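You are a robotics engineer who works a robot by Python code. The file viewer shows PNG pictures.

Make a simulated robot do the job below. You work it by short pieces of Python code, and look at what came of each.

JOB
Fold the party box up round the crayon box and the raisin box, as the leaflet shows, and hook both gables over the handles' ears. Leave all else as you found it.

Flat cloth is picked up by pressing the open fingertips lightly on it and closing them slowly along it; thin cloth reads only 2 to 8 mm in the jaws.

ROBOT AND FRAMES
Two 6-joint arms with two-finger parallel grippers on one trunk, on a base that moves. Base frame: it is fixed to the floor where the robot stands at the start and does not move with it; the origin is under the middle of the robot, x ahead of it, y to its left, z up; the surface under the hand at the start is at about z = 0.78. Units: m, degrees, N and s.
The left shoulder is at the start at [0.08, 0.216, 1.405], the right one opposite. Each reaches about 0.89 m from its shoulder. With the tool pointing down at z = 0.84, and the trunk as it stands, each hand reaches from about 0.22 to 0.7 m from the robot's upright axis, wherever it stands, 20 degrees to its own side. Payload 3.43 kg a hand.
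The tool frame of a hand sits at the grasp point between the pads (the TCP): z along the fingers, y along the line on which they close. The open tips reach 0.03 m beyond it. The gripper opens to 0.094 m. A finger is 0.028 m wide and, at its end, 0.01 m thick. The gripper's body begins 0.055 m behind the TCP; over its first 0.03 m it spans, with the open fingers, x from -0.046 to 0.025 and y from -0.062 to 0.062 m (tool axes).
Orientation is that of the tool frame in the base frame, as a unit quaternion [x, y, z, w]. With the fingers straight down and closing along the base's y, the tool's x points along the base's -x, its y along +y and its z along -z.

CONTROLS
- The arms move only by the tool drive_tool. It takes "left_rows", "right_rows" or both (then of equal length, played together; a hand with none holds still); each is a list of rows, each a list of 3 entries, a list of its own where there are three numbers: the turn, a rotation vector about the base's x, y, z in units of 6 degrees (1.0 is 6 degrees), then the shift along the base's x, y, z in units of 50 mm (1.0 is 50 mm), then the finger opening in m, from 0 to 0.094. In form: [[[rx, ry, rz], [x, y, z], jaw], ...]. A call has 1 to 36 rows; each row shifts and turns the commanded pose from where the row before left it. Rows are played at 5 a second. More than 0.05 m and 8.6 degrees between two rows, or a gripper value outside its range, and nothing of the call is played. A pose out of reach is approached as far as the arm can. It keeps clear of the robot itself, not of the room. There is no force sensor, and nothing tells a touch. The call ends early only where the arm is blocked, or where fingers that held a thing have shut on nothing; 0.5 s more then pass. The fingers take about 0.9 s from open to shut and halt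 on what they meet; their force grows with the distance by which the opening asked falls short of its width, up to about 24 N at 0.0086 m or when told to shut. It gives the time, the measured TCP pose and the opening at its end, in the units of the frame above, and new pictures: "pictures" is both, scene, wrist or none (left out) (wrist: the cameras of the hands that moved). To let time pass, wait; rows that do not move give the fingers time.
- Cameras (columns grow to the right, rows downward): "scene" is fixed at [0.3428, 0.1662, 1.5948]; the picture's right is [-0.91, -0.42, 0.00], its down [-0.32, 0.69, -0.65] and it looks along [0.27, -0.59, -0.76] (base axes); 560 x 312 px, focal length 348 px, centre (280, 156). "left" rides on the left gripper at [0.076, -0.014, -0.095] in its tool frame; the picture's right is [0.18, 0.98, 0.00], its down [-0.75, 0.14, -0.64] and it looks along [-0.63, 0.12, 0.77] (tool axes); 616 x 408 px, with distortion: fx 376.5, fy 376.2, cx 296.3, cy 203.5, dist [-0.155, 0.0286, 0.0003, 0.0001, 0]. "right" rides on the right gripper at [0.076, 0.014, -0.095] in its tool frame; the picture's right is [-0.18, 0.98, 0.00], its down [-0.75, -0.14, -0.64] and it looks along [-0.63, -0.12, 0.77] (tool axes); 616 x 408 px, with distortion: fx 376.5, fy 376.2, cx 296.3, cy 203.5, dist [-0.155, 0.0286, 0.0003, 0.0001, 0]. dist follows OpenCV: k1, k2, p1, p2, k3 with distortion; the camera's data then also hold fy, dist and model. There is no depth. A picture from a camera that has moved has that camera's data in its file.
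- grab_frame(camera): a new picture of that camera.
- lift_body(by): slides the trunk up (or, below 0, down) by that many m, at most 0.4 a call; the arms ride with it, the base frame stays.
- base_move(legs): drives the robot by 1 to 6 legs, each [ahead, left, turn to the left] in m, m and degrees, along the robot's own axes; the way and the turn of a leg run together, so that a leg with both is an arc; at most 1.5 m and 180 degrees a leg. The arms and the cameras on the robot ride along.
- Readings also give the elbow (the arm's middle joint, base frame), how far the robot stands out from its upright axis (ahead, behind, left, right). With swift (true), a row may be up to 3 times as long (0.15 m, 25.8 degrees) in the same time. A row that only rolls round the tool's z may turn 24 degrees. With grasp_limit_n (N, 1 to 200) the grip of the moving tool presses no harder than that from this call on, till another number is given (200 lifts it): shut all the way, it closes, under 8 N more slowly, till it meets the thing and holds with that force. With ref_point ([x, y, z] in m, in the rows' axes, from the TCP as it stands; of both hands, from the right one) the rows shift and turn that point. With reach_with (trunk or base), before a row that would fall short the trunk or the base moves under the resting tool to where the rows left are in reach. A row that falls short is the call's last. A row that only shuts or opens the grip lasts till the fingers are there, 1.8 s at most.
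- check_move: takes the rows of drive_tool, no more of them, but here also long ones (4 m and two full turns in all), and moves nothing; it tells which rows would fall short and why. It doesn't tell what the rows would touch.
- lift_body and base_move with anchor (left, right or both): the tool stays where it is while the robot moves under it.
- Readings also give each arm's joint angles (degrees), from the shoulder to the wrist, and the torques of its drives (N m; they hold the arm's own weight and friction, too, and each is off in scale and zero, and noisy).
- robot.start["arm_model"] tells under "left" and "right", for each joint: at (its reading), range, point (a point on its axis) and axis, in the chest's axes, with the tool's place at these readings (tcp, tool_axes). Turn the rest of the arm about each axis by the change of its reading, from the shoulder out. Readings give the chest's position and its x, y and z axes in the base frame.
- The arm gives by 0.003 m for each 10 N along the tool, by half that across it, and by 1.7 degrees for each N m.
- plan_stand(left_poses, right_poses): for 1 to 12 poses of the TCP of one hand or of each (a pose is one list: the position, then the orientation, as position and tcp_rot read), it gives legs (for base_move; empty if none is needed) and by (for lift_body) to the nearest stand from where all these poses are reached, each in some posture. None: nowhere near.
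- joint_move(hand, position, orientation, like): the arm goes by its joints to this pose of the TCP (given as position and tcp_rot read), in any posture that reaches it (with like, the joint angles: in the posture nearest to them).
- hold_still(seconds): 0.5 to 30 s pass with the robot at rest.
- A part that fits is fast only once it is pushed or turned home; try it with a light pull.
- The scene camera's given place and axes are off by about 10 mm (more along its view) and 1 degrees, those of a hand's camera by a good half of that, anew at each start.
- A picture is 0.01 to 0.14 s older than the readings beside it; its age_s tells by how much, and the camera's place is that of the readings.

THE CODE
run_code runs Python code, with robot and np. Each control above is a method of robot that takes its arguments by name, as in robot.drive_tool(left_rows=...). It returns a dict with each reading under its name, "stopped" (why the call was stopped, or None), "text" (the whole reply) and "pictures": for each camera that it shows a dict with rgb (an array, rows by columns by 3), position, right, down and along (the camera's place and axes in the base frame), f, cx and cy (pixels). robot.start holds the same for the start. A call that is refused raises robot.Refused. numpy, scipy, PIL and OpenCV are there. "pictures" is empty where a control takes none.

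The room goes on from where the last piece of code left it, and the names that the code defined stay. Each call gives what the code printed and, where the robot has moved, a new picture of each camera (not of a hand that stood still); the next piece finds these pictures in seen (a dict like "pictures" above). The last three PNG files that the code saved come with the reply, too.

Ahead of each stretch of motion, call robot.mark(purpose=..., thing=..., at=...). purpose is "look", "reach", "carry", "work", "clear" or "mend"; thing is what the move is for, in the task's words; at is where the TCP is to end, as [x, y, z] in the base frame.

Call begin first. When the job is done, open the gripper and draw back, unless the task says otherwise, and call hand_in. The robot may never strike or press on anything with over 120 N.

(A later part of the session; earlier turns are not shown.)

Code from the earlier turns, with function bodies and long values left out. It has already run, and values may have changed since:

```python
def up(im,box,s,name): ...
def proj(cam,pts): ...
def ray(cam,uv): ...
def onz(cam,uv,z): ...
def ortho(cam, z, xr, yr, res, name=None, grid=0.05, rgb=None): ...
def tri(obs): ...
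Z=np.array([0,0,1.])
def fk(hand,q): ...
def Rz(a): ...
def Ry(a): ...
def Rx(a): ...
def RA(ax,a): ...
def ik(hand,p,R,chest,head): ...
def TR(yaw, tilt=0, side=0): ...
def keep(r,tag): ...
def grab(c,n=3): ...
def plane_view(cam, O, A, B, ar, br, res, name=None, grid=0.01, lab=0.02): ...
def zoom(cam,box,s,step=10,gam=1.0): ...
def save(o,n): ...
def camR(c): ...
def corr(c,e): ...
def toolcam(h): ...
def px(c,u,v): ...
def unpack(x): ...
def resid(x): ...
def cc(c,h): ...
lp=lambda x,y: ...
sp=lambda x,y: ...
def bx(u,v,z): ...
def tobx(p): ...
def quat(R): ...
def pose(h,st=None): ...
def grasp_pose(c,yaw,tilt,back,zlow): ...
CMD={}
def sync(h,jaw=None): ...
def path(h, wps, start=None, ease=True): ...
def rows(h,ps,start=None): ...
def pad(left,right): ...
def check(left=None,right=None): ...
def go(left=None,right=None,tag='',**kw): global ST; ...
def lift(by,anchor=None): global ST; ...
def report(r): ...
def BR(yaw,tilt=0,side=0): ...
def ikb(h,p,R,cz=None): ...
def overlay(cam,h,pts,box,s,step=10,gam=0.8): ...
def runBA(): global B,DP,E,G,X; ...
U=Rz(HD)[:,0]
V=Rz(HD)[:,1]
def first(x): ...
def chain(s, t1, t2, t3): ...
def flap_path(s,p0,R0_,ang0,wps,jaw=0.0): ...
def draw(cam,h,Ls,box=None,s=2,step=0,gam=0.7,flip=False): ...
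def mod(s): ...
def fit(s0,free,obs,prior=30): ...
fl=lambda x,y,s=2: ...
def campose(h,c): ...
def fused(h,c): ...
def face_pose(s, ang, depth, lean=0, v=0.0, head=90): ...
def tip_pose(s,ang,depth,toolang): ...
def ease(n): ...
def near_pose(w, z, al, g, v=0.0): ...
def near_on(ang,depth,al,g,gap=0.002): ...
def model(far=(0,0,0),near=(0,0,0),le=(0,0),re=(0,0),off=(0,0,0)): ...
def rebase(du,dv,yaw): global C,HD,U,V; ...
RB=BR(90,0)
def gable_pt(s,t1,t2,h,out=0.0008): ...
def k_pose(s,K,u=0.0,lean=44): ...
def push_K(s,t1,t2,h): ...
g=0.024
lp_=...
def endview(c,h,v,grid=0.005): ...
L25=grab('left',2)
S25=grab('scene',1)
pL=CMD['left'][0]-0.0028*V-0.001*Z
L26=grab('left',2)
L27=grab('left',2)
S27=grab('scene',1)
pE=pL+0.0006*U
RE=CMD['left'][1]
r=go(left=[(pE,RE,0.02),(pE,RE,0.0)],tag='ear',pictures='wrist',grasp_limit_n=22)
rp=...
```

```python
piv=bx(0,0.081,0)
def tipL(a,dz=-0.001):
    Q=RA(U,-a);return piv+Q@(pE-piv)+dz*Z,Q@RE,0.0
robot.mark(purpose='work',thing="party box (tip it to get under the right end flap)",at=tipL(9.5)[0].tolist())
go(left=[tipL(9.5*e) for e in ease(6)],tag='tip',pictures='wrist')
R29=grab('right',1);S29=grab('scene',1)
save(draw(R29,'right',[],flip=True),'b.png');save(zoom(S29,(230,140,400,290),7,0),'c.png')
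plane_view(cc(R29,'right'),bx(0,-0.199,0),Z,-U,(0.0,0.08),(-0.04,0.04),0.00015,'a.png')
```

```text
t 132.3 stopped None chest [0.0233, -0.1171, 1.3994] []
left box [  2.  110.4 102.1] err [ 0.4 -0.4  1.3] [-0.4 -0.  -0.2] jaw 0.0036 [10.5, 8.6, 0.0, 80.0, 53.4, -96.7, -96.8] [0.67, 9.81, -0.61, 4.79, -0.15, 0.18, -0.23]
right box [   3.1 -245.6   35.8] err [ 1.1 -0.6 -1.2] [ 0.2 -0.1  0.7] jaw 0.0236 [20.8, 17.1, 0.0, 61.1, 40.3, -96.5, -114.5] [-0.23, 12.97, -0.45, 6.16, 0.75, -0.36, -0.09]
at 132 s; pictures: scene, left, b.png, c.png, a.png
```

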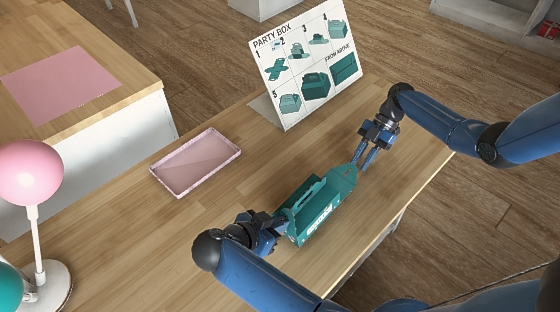

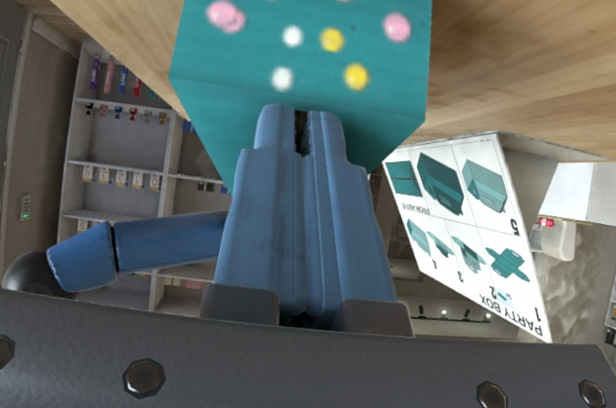

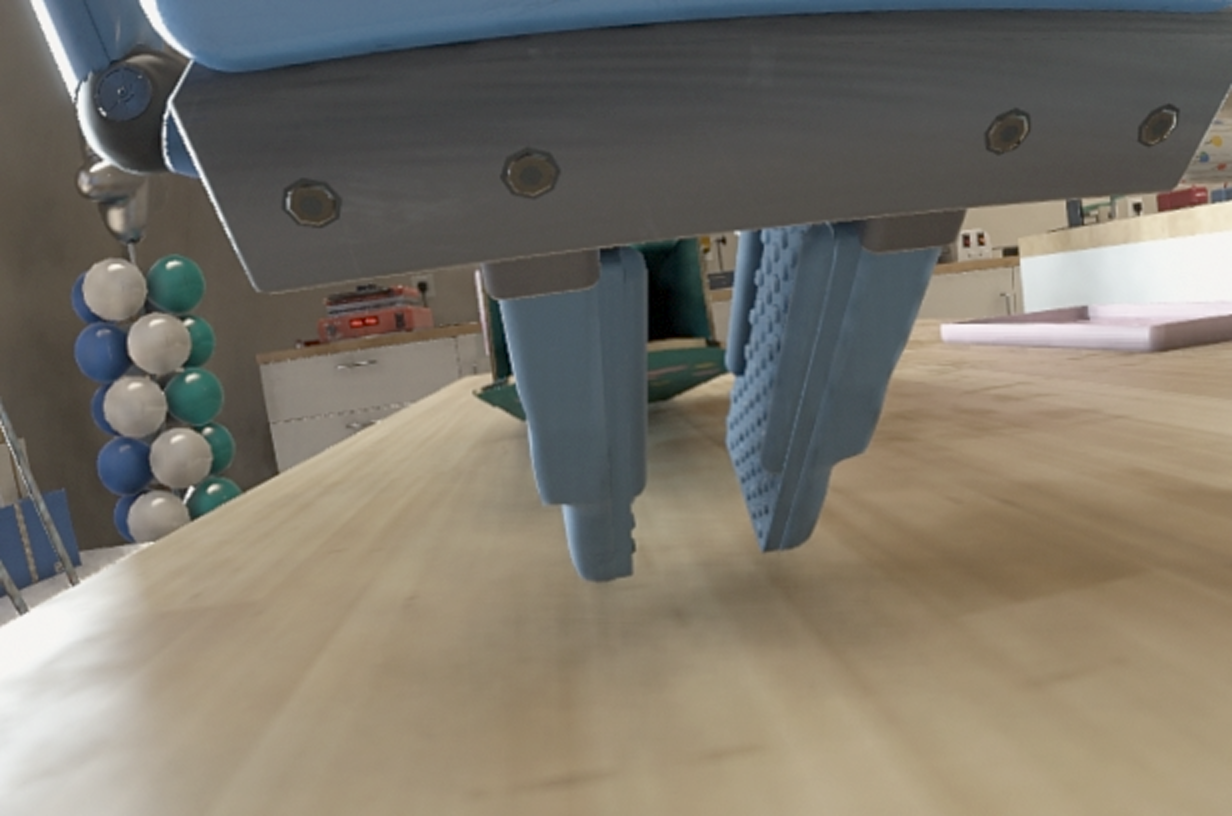

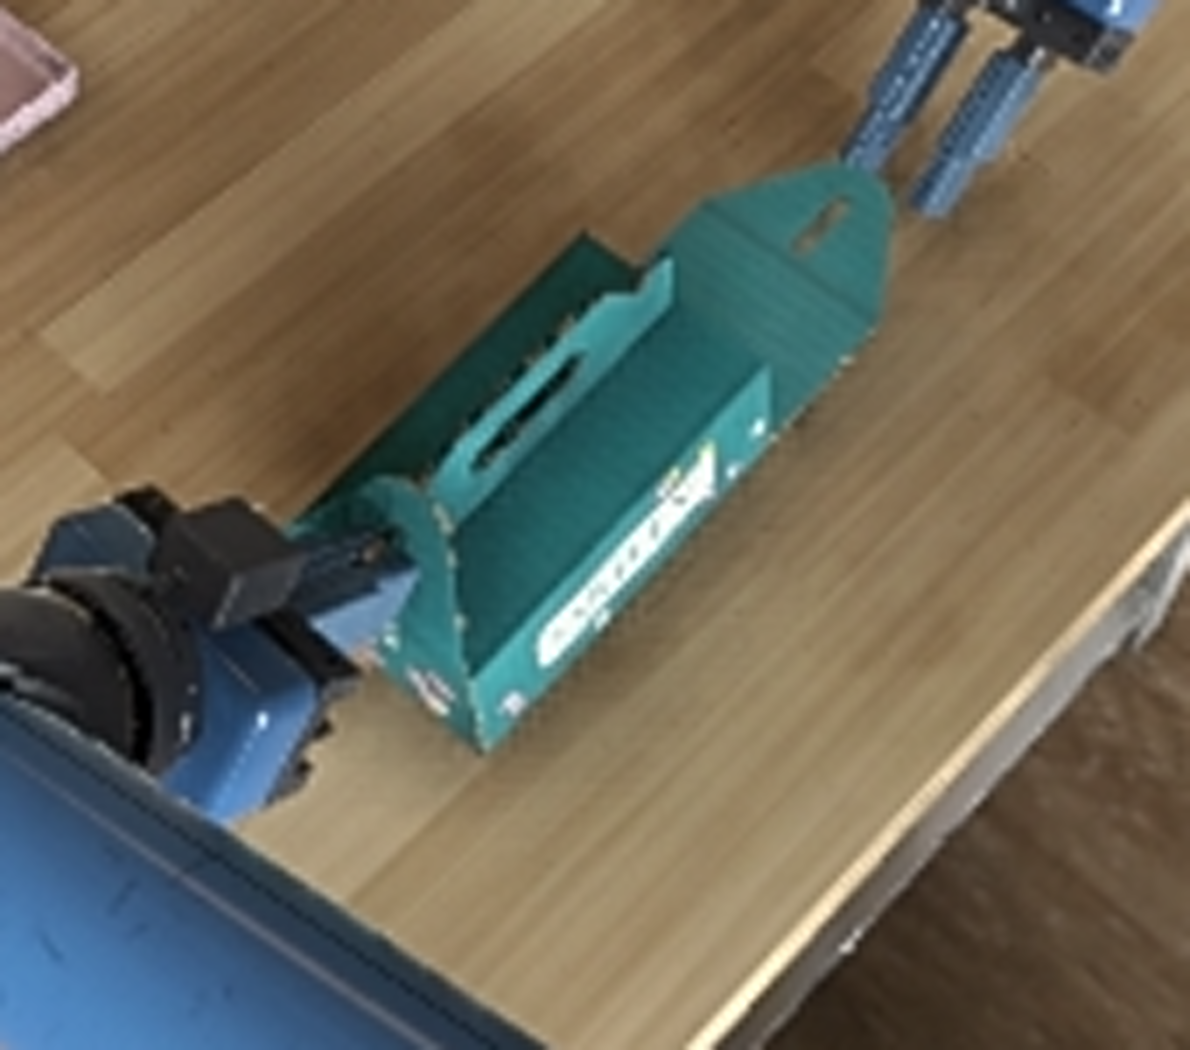

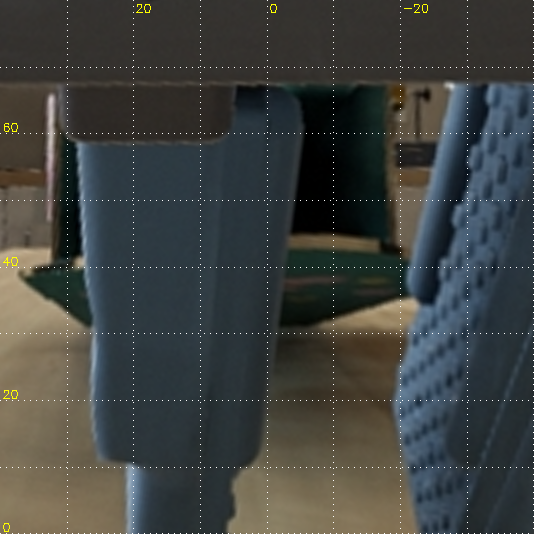

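```python
h0=0.025;uR=0.0
def rotK(K,a):
    q=tobx(piv+RA(U,-a)@(bx(0,K[0],K[1])-piv));return q[1:]
def Kr(t1,t2,a):
    if t1+t2+a>=46: return rotK(gable_pt(-1,t1,t2,h0),a)
    return rotK(gable_pt(-1,t1,t2,0.049),a)-(0.049-h0)*np.array([-np.cos(np.radians(46)),np.sin(np.radians(46))])
print(Kr(-1,0,9.5))
rp=path('right',[(5,)+k_pose(-1,Kr(-1.5,0,9.5),uR)+(g,)]);lp_=[CMD['left']]*5
for e in ease(18):
    t1=-1.5+77.5*e;t2=17*e**0.8;a=9.5*max(0,1-e/0.55)
    rp.append(k_pose(-1,Kr(t1,t2,a),uR)+(g,));lp_.append(tipL(a,-0.001-0.001*e))
print(np.round([tobx(q[0])[1:] for q in rp],3).tolist())
check(left=lp_,right=rp)
robot.mark(purpose='work',thing="party box's right end wall and gable",at=rp[-1][0].tolist())
go(left=lp_,right=rp,tag='rend1',pictures='wrist')
R30=grab('right',2);S30=grab('scene',1)
Ls,N=model(far=(90,91,-91),near=(90,91,-91),le=(90,34),re=(76,17),off=(.002,0,0))
save(draw(R30,'right',Ls[-3:],flip=True),'a.png');save(zoom(S30,(260,160,370,260),10,0),'c.png');save(endview(R30,'right',-0.097),'b.png')
```

```text
[-0.1788  0.0271]
[[-0.241, 0.037], [-0.233, 0.037], [-0.222, 0.038], [-0.213, 0.038], [-0.21, 0.038], [-0.21, 0.039], [-0.209, 0.041], [-0.208, 0.045], [-0.207, 0.05], [-0.204, 0.055], [-0.201, 0.061], [-0.196, 0.066], [-0.19, 0.072], [-0.184, 0.076], [-0.177, 0.08], [-0.169, 0.087], [-0.16, 0.093], [-0.152, 0.097], [-0.144, 0.101], [-0.138, 0.103], [-0.133, 0.104], [-0.129, 0.105], [-0.128, 0.105]]
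left_rows 23 max deg 1.4 mm 3
right_rows 23 max deg 0.0 mm 11
every row is in reach
t 137.2 stopped None chest [0.0238, -0.1167, 1.3994] []
left box [  2.6  93.9 105. ] err [1.  0.3 1.7] [-0.5 -0.   0. ] jaw 0.0036 [4.9, 7.5, 0.0, 86.8, 44.5, -95.7, -89.9] [-0.69, 9.36, -0.55, 5.32, 0.24, 0.09, -0.14]
right box [   0.4 -128.4  104.6] err [ 0.4 -0.3 -0.2] [ 0.1 -0.1  0.6] jaw 0.0236 [5.8, 9.2, 0.0, 84.7, 44.1, -97.9, -92.8] [-1.21, 10.28, -0.11, 6.69, 0.86, 0.0, -0.07]
at 137 s; pictures: scene, right, left, a.png, c.png, b.png
```

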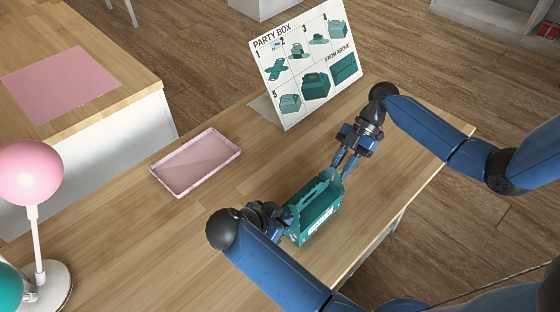

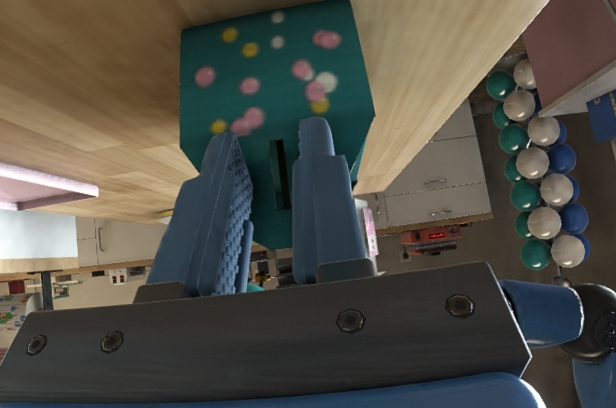

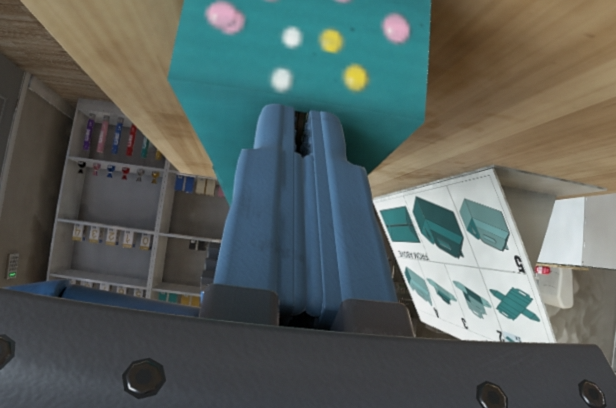

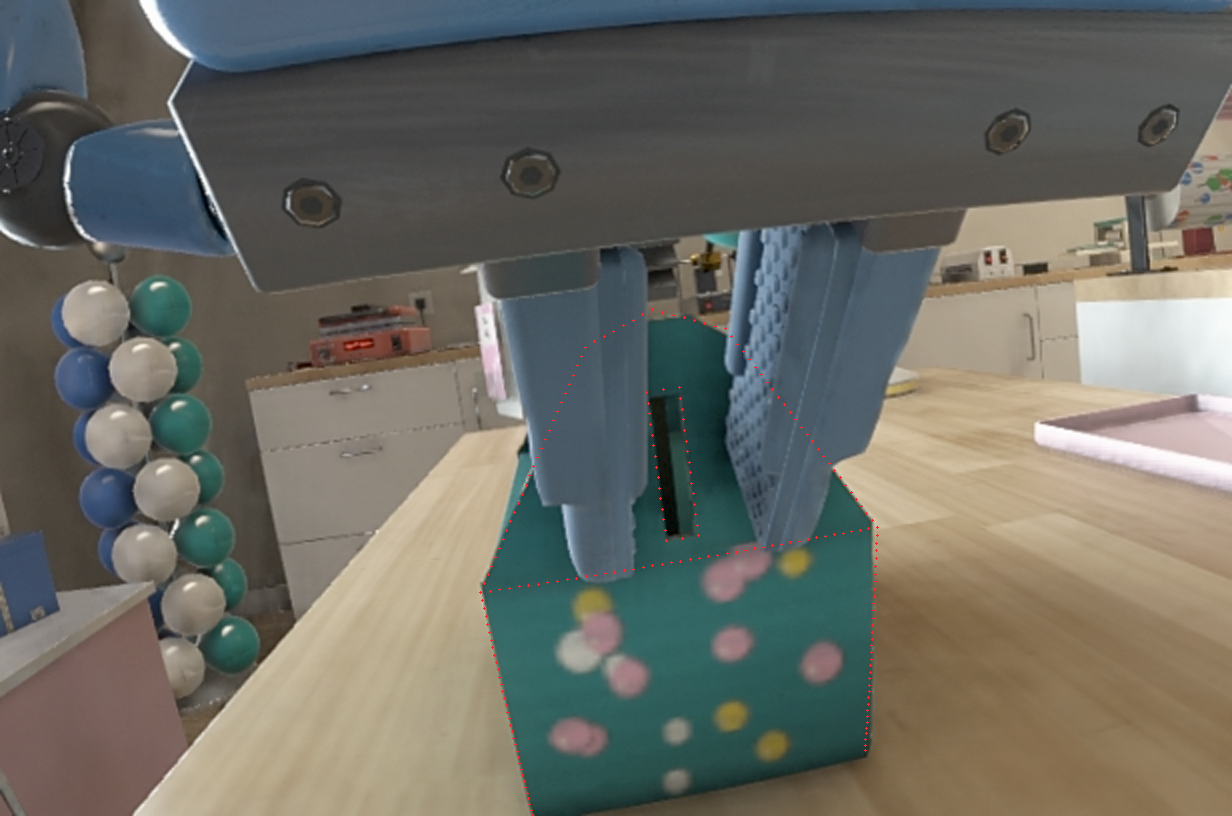

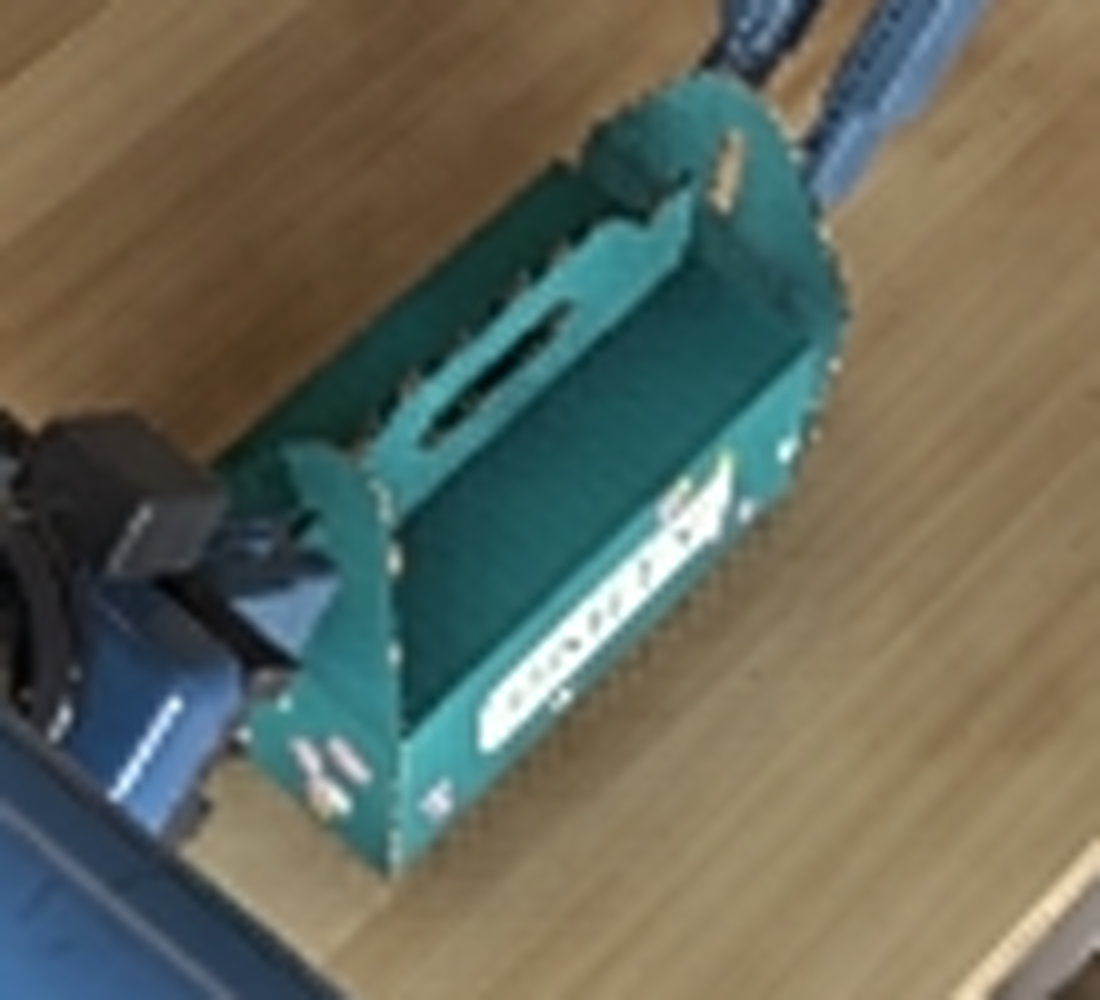

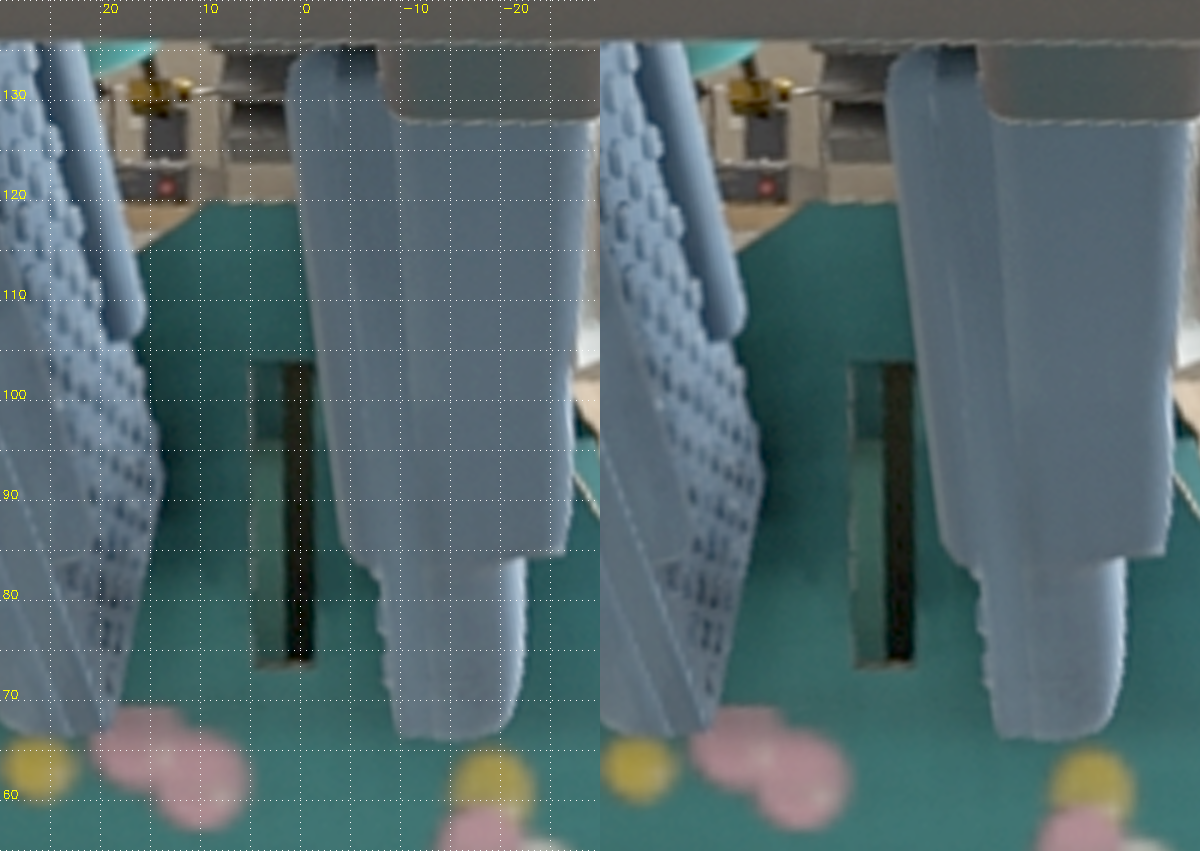

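```python
go(left=path('left',[(3,)+tipL(0,-0.0045)]),right=path('right',[(5,)+k_pose(-1,gable_pt(-1,85,16,0.024),uR)+(g,)]),tag='rend2',pictures='wrist')
R31=grab('right',4);S31=grab('scene',1)
def endview(c,h,v,gam=0.45):
    Lc=cc(c,h);Lc['rgb']=(255*(Lc['rgb']/255.)**gam).astype(np.uint8)
    a=plane_view(Lc,bx(0,v,0),Z,U,(0.055,0.14),(-0.03,0.03),0.0001,None,0.005,0.01)
    b=plane_view(Lc,bx(0,v,0),Z,U,(0.055,0.14),(-0.03,0.03),0.0001,None,0)
    return np.hstack([a,b])
save(zoom(S31,(260,160,370,260),10,0),'c.png');save(endview(R31,'right',-0.082),'b.png')
```

```text
t 139.1 stopped None chest [0.0225, -0.117, 1.4004] []
left box [  2.4  93.9 104.1] err [0.8 0.3 3.3] [-0.4 -0.1 -0.3] jaw 0.0036 [5.0, 7.6, 0.0, 86.4, 44.6, -95.6, -90.2] [-0.16, 8.2, -0.8, 4.48, -0.59, 0.3, -0.13]
right box [   0.4 -113.8  106.3] err [0.4 0.3 1. ] [-0.  -0.2  0.5] jaw 0.0236 [3.8, 9.0, 0.0, 84.9, 44.2, -96.6, -91.3] [-0.51, 11.11, 0.21, 7.06, 0.81, -0.05, -0.17]
at 139 s; pictures: scene, right, c.png, b.png
```

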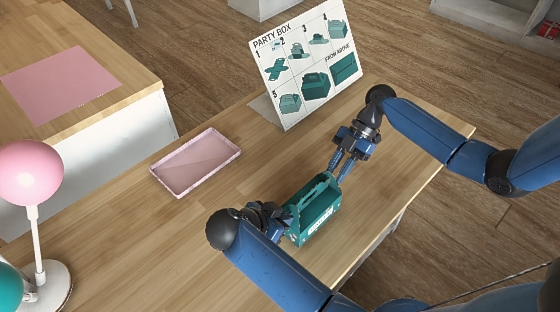

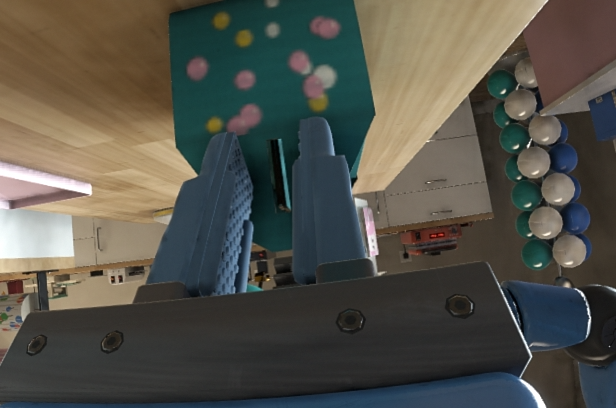

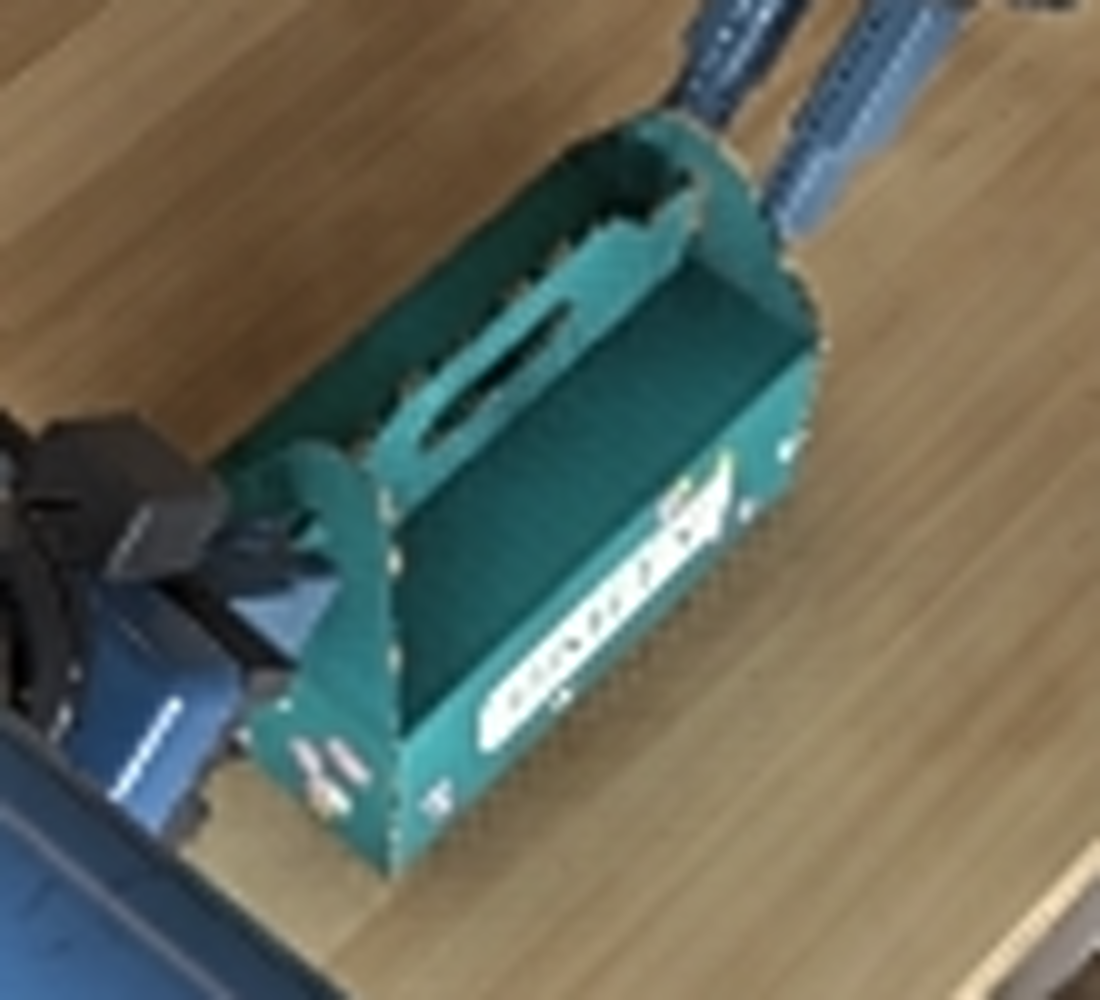

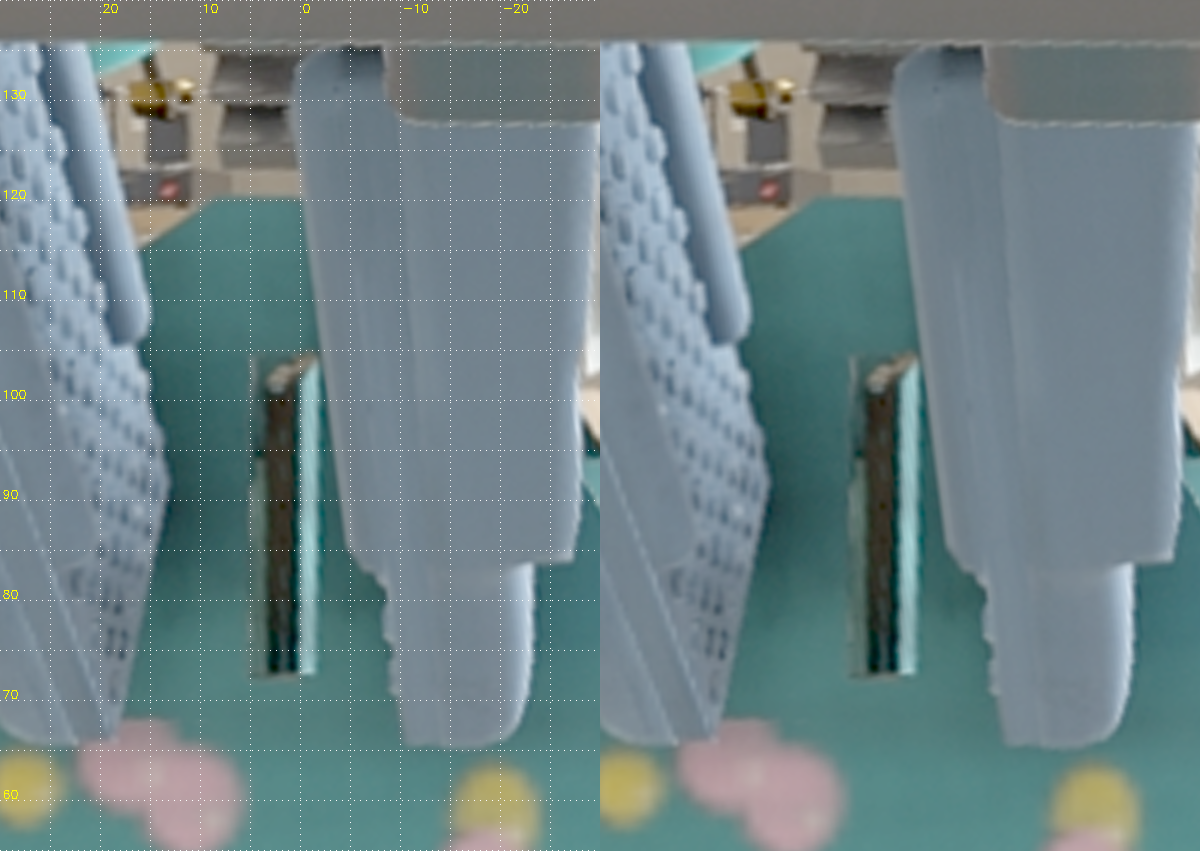

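```python
go(right=path('right',[(3,)+k_pose(-1,gable_pt(-1,90,19,0.025),uR)+(g,),(4,)+k_pose(-1,gable_pt(-1,90,33,0.027),uR)+(g,)]),tag='rend3',pictures='wrist')
R32=grab('right',4);S32=grab('scene',1)
save(zoom(S32,(260,160,370,260),10,0),'c.png');save(endview(R32,'right',-0.062),'b.png')
```

```text
t 140.6 stopped None chest [0.0228, -0.1174, 1.3992] []
left box [  2.9  95.8 104.3] err [1.3 2.3 3.5] [-0.6 -0.  -0.2] jaw 0.0036 [5.3, 7.6, 0.0, 86.4, 44.6, -95.7, -90.4] [-2.77, 7.36, -0.7, 4.76, 0.61, 0.19, -0.21]
right box [   0.3 -103.5  105.8] err [ 0.3 -5.7  0.9] [-0.3 -0.1  0.3] jaw 0.0235 [2.1, 8.9, 0.0, 85.3, 43.8, -95.4, -89.8] [-5.62, 10.3, 0.04, 7.12, 2.62, 0.06, -0.05]
at 141 s; pictures: scene, right, c.png, b.png
```

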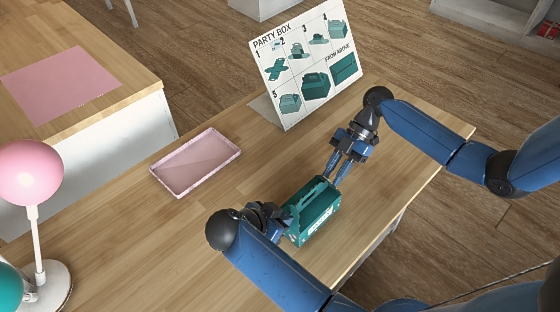

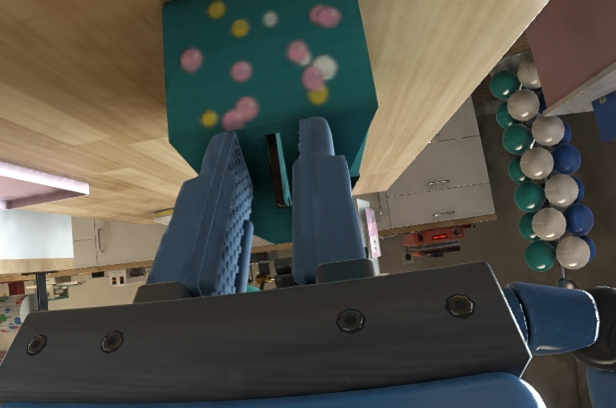

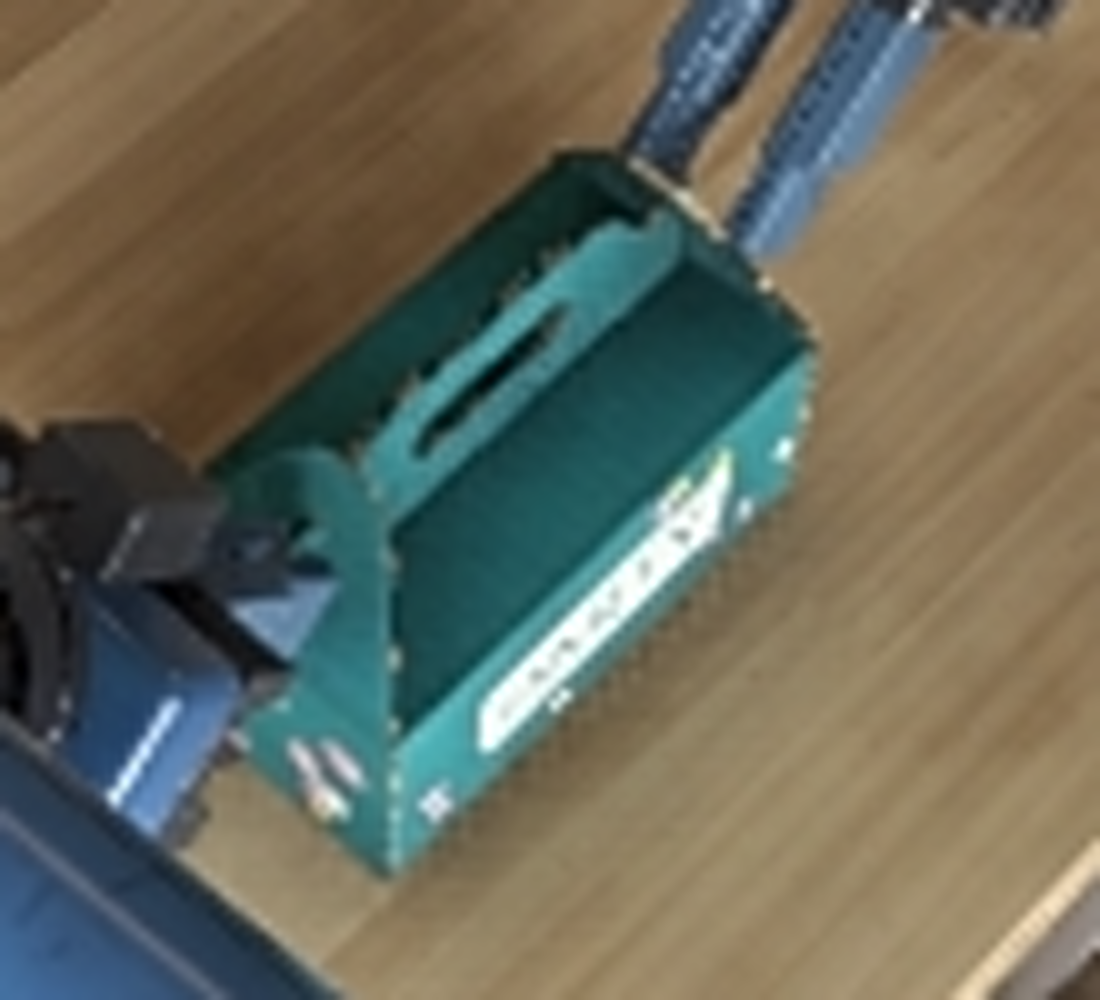

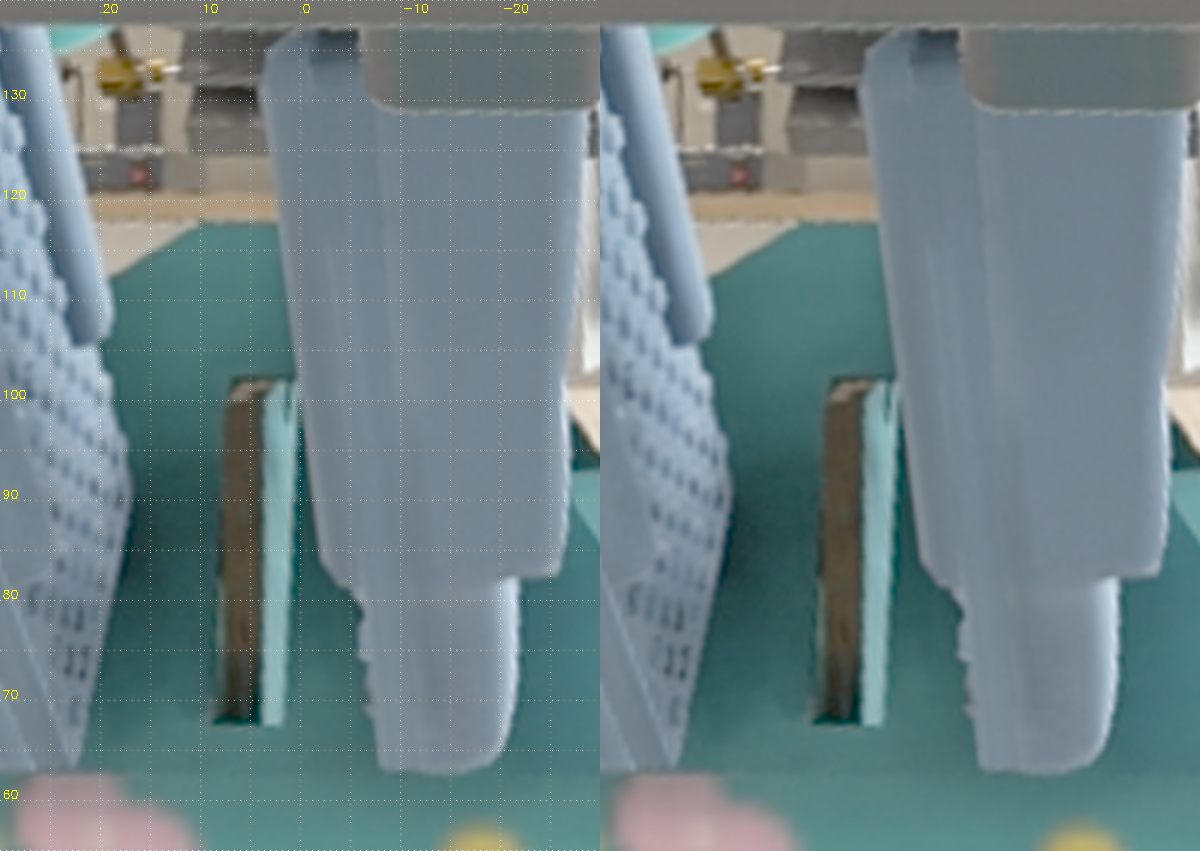

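```python
go(left=[CMD['left'][:2]+(0.024,)],tag='rend4',pictures='wrist')
R33=grab('right',3);L33=grab('left',2);S33=grab('scene',1)
save(endview(L33,'left',0.062,0.6),'a.png');save(endview(R33,'right',-0.062),'b.png');save(zoom(S33,(260,160,370,260),10,0),'c.png')
```

```text
t 141.4 stopped None chest [0.0231, -0.1167, 1.399] []
left box [  1.   96.8 103.5] err [-0.6  3.2  2.7] [-0.4  0.2 -0.2] jaw 0.0234 [5.1, 7.5, 0.0, 86.3, 44.5, -95.6, -90.3] [-1.33, 9.75, -0.59, 5.36, 0.48, 0.32, -0.17]
right box [  1.1 -97.5 104.6] err [ 1.1  0.4 -0.3] [ 0.  -0.1  0.4] jaw 0.0241 [1.6, 8.8, 0.0, 85.1, 44.1, -95.0, -89.7] [-0.94, 11.0, 0.14, 6.52, 0.99, -0.05, -0.17]
at 141 s; pictures: scene, right, left, a.png, b.png, c.png
```

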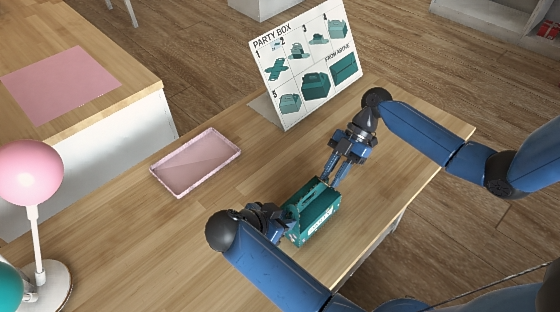

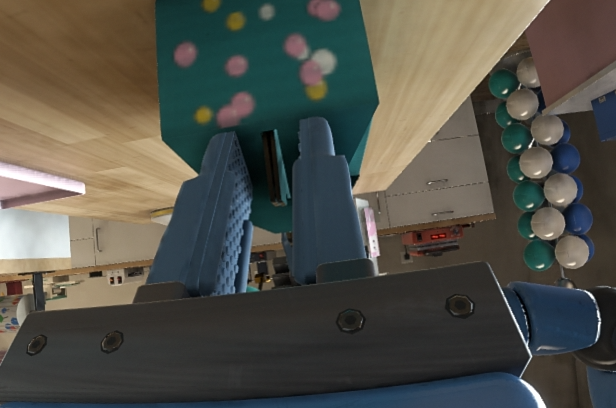

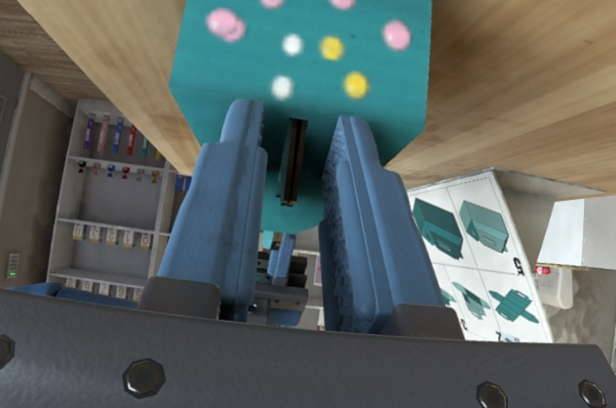

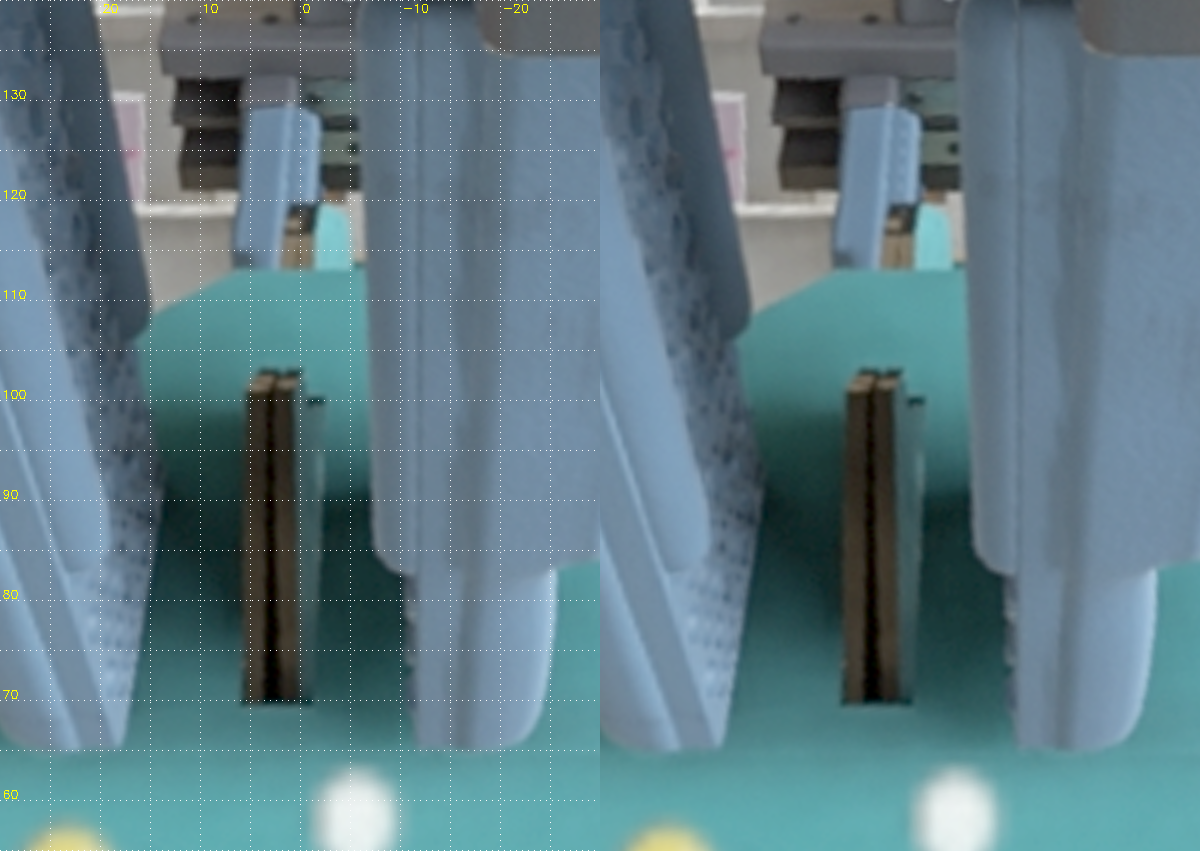

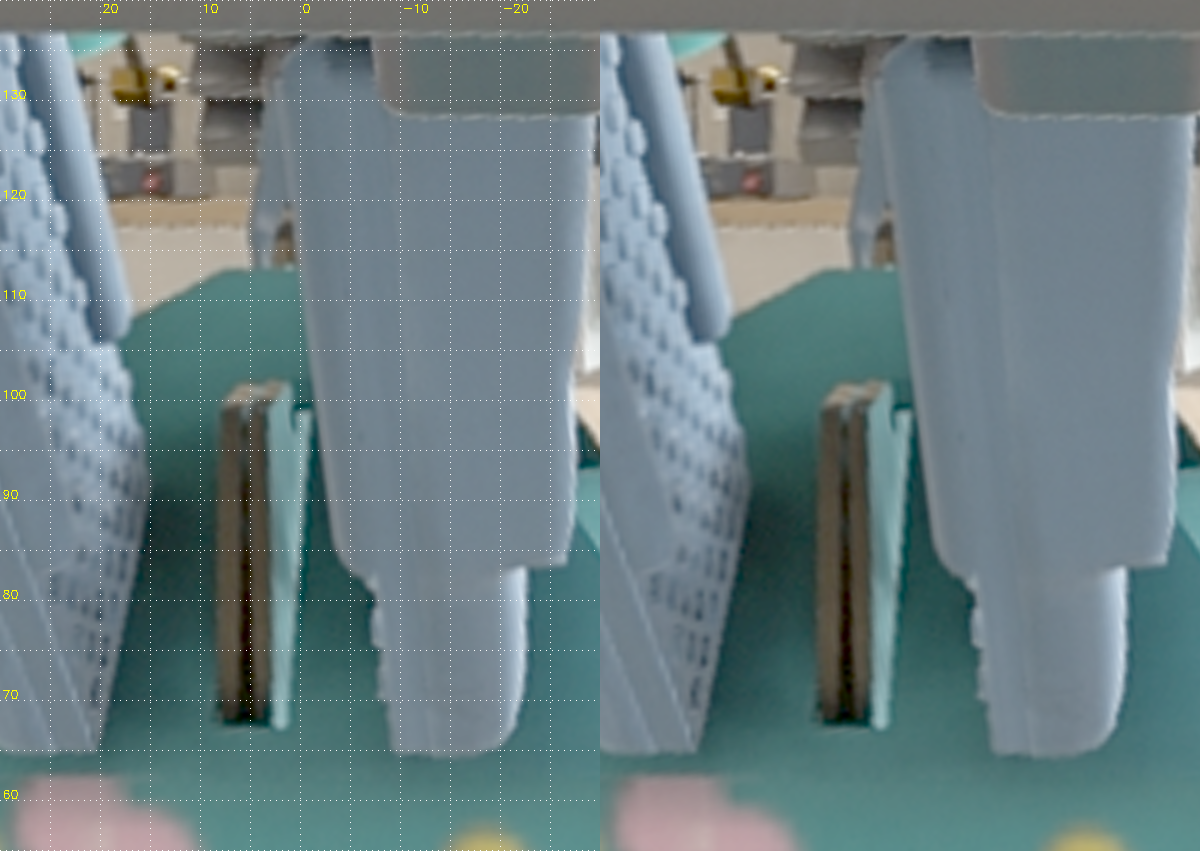

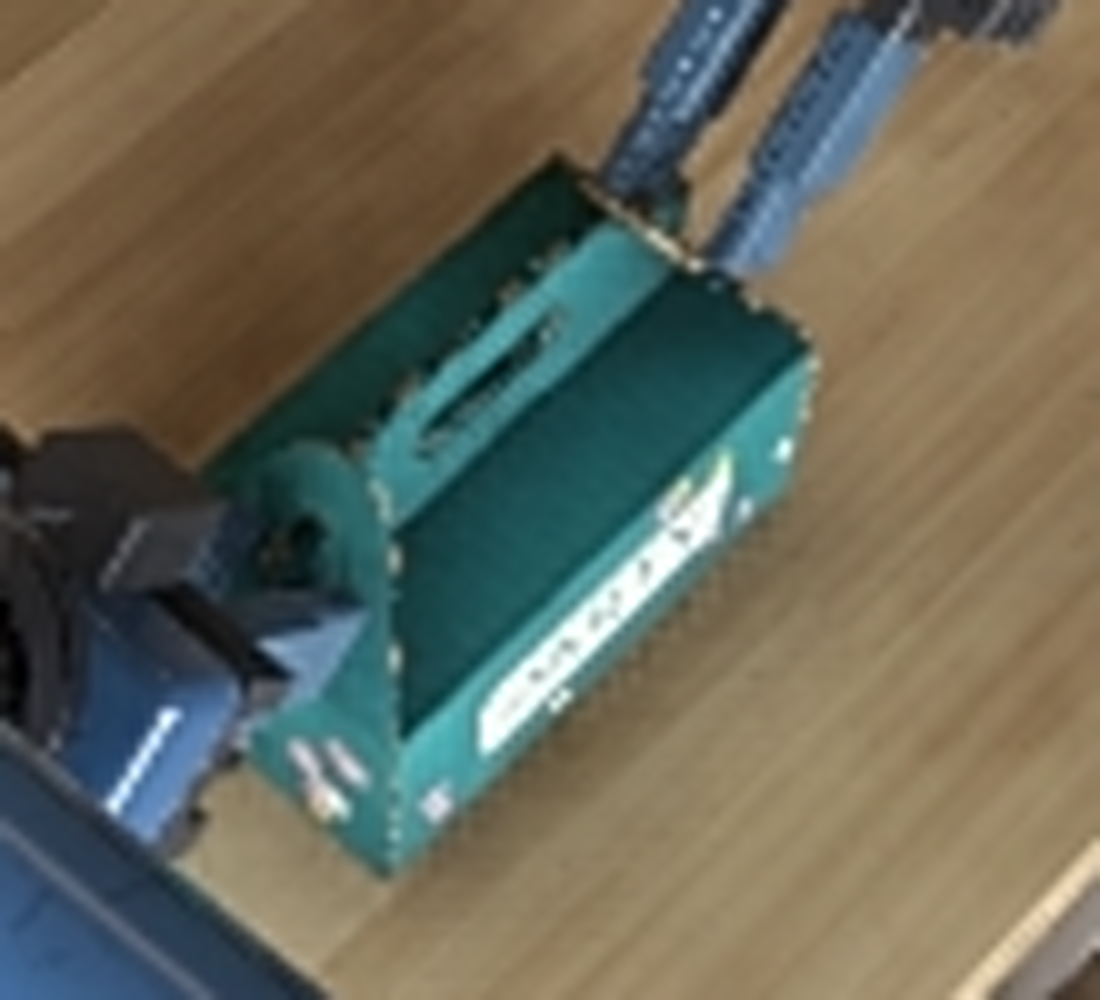

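```python
pl0,pr0=CMD['left'][0],CMD['right'][0]
robot.mark(purpose='clear',thing='party box',at=(pr0-0.1*V+0.06*Z).tolist())
go(left=path('left',[(2,pl0+0.005*V+0.004*Z,None,None),(4,pl0+0.022*V+0.010*Z,None,0.04)]),right=path('right',[(2,pr0-0.002*V+0.001*Z,None,None),(4,pr0-0.02*V+0.006*Z,None,0.04)]),tag='off',pictures='wrist')
ST=robot.hold_still(seconds=3)
R34=grab('right',3);L34=grab('left',2);S34=grab('scene',3)
save(endview(L34,'left',0.062,0.6),'a.png');save(endview(R34,'right',-0.062),'b.png');save(zoom(S34,(260,160,370,260),10,0),'c.png')
```

```text
t 143.6 stopped None chest [0.0243, -0.1171, 1.399] []
left box [  2.  117.8 110.8] err [ 0.4  2.3 -0. ] [ 0.1  0.  -0.3] jaw 0.04 [7.9, 7.7, 0.0, 87.7, 44.2, -98.7, -91.3] [0.37, 11.59, -0.37, 7.08, 0.88, 0.21, -0.17]
right box [  -0.3 -116.8  109.9] err [-0.3  1.1 -1. ] [ 0.1 -0.2  0.5] jaw 0.0407 [4.3, 8.8, 0.0, 86.2, 44.3, -97.6, -90.9] [-0.3, 10.82, -0.36, 7.37, 0.78, 0.03, -0.11]
at 147 s; pictures: scene, right, left, a.png, b.png, c.png
```

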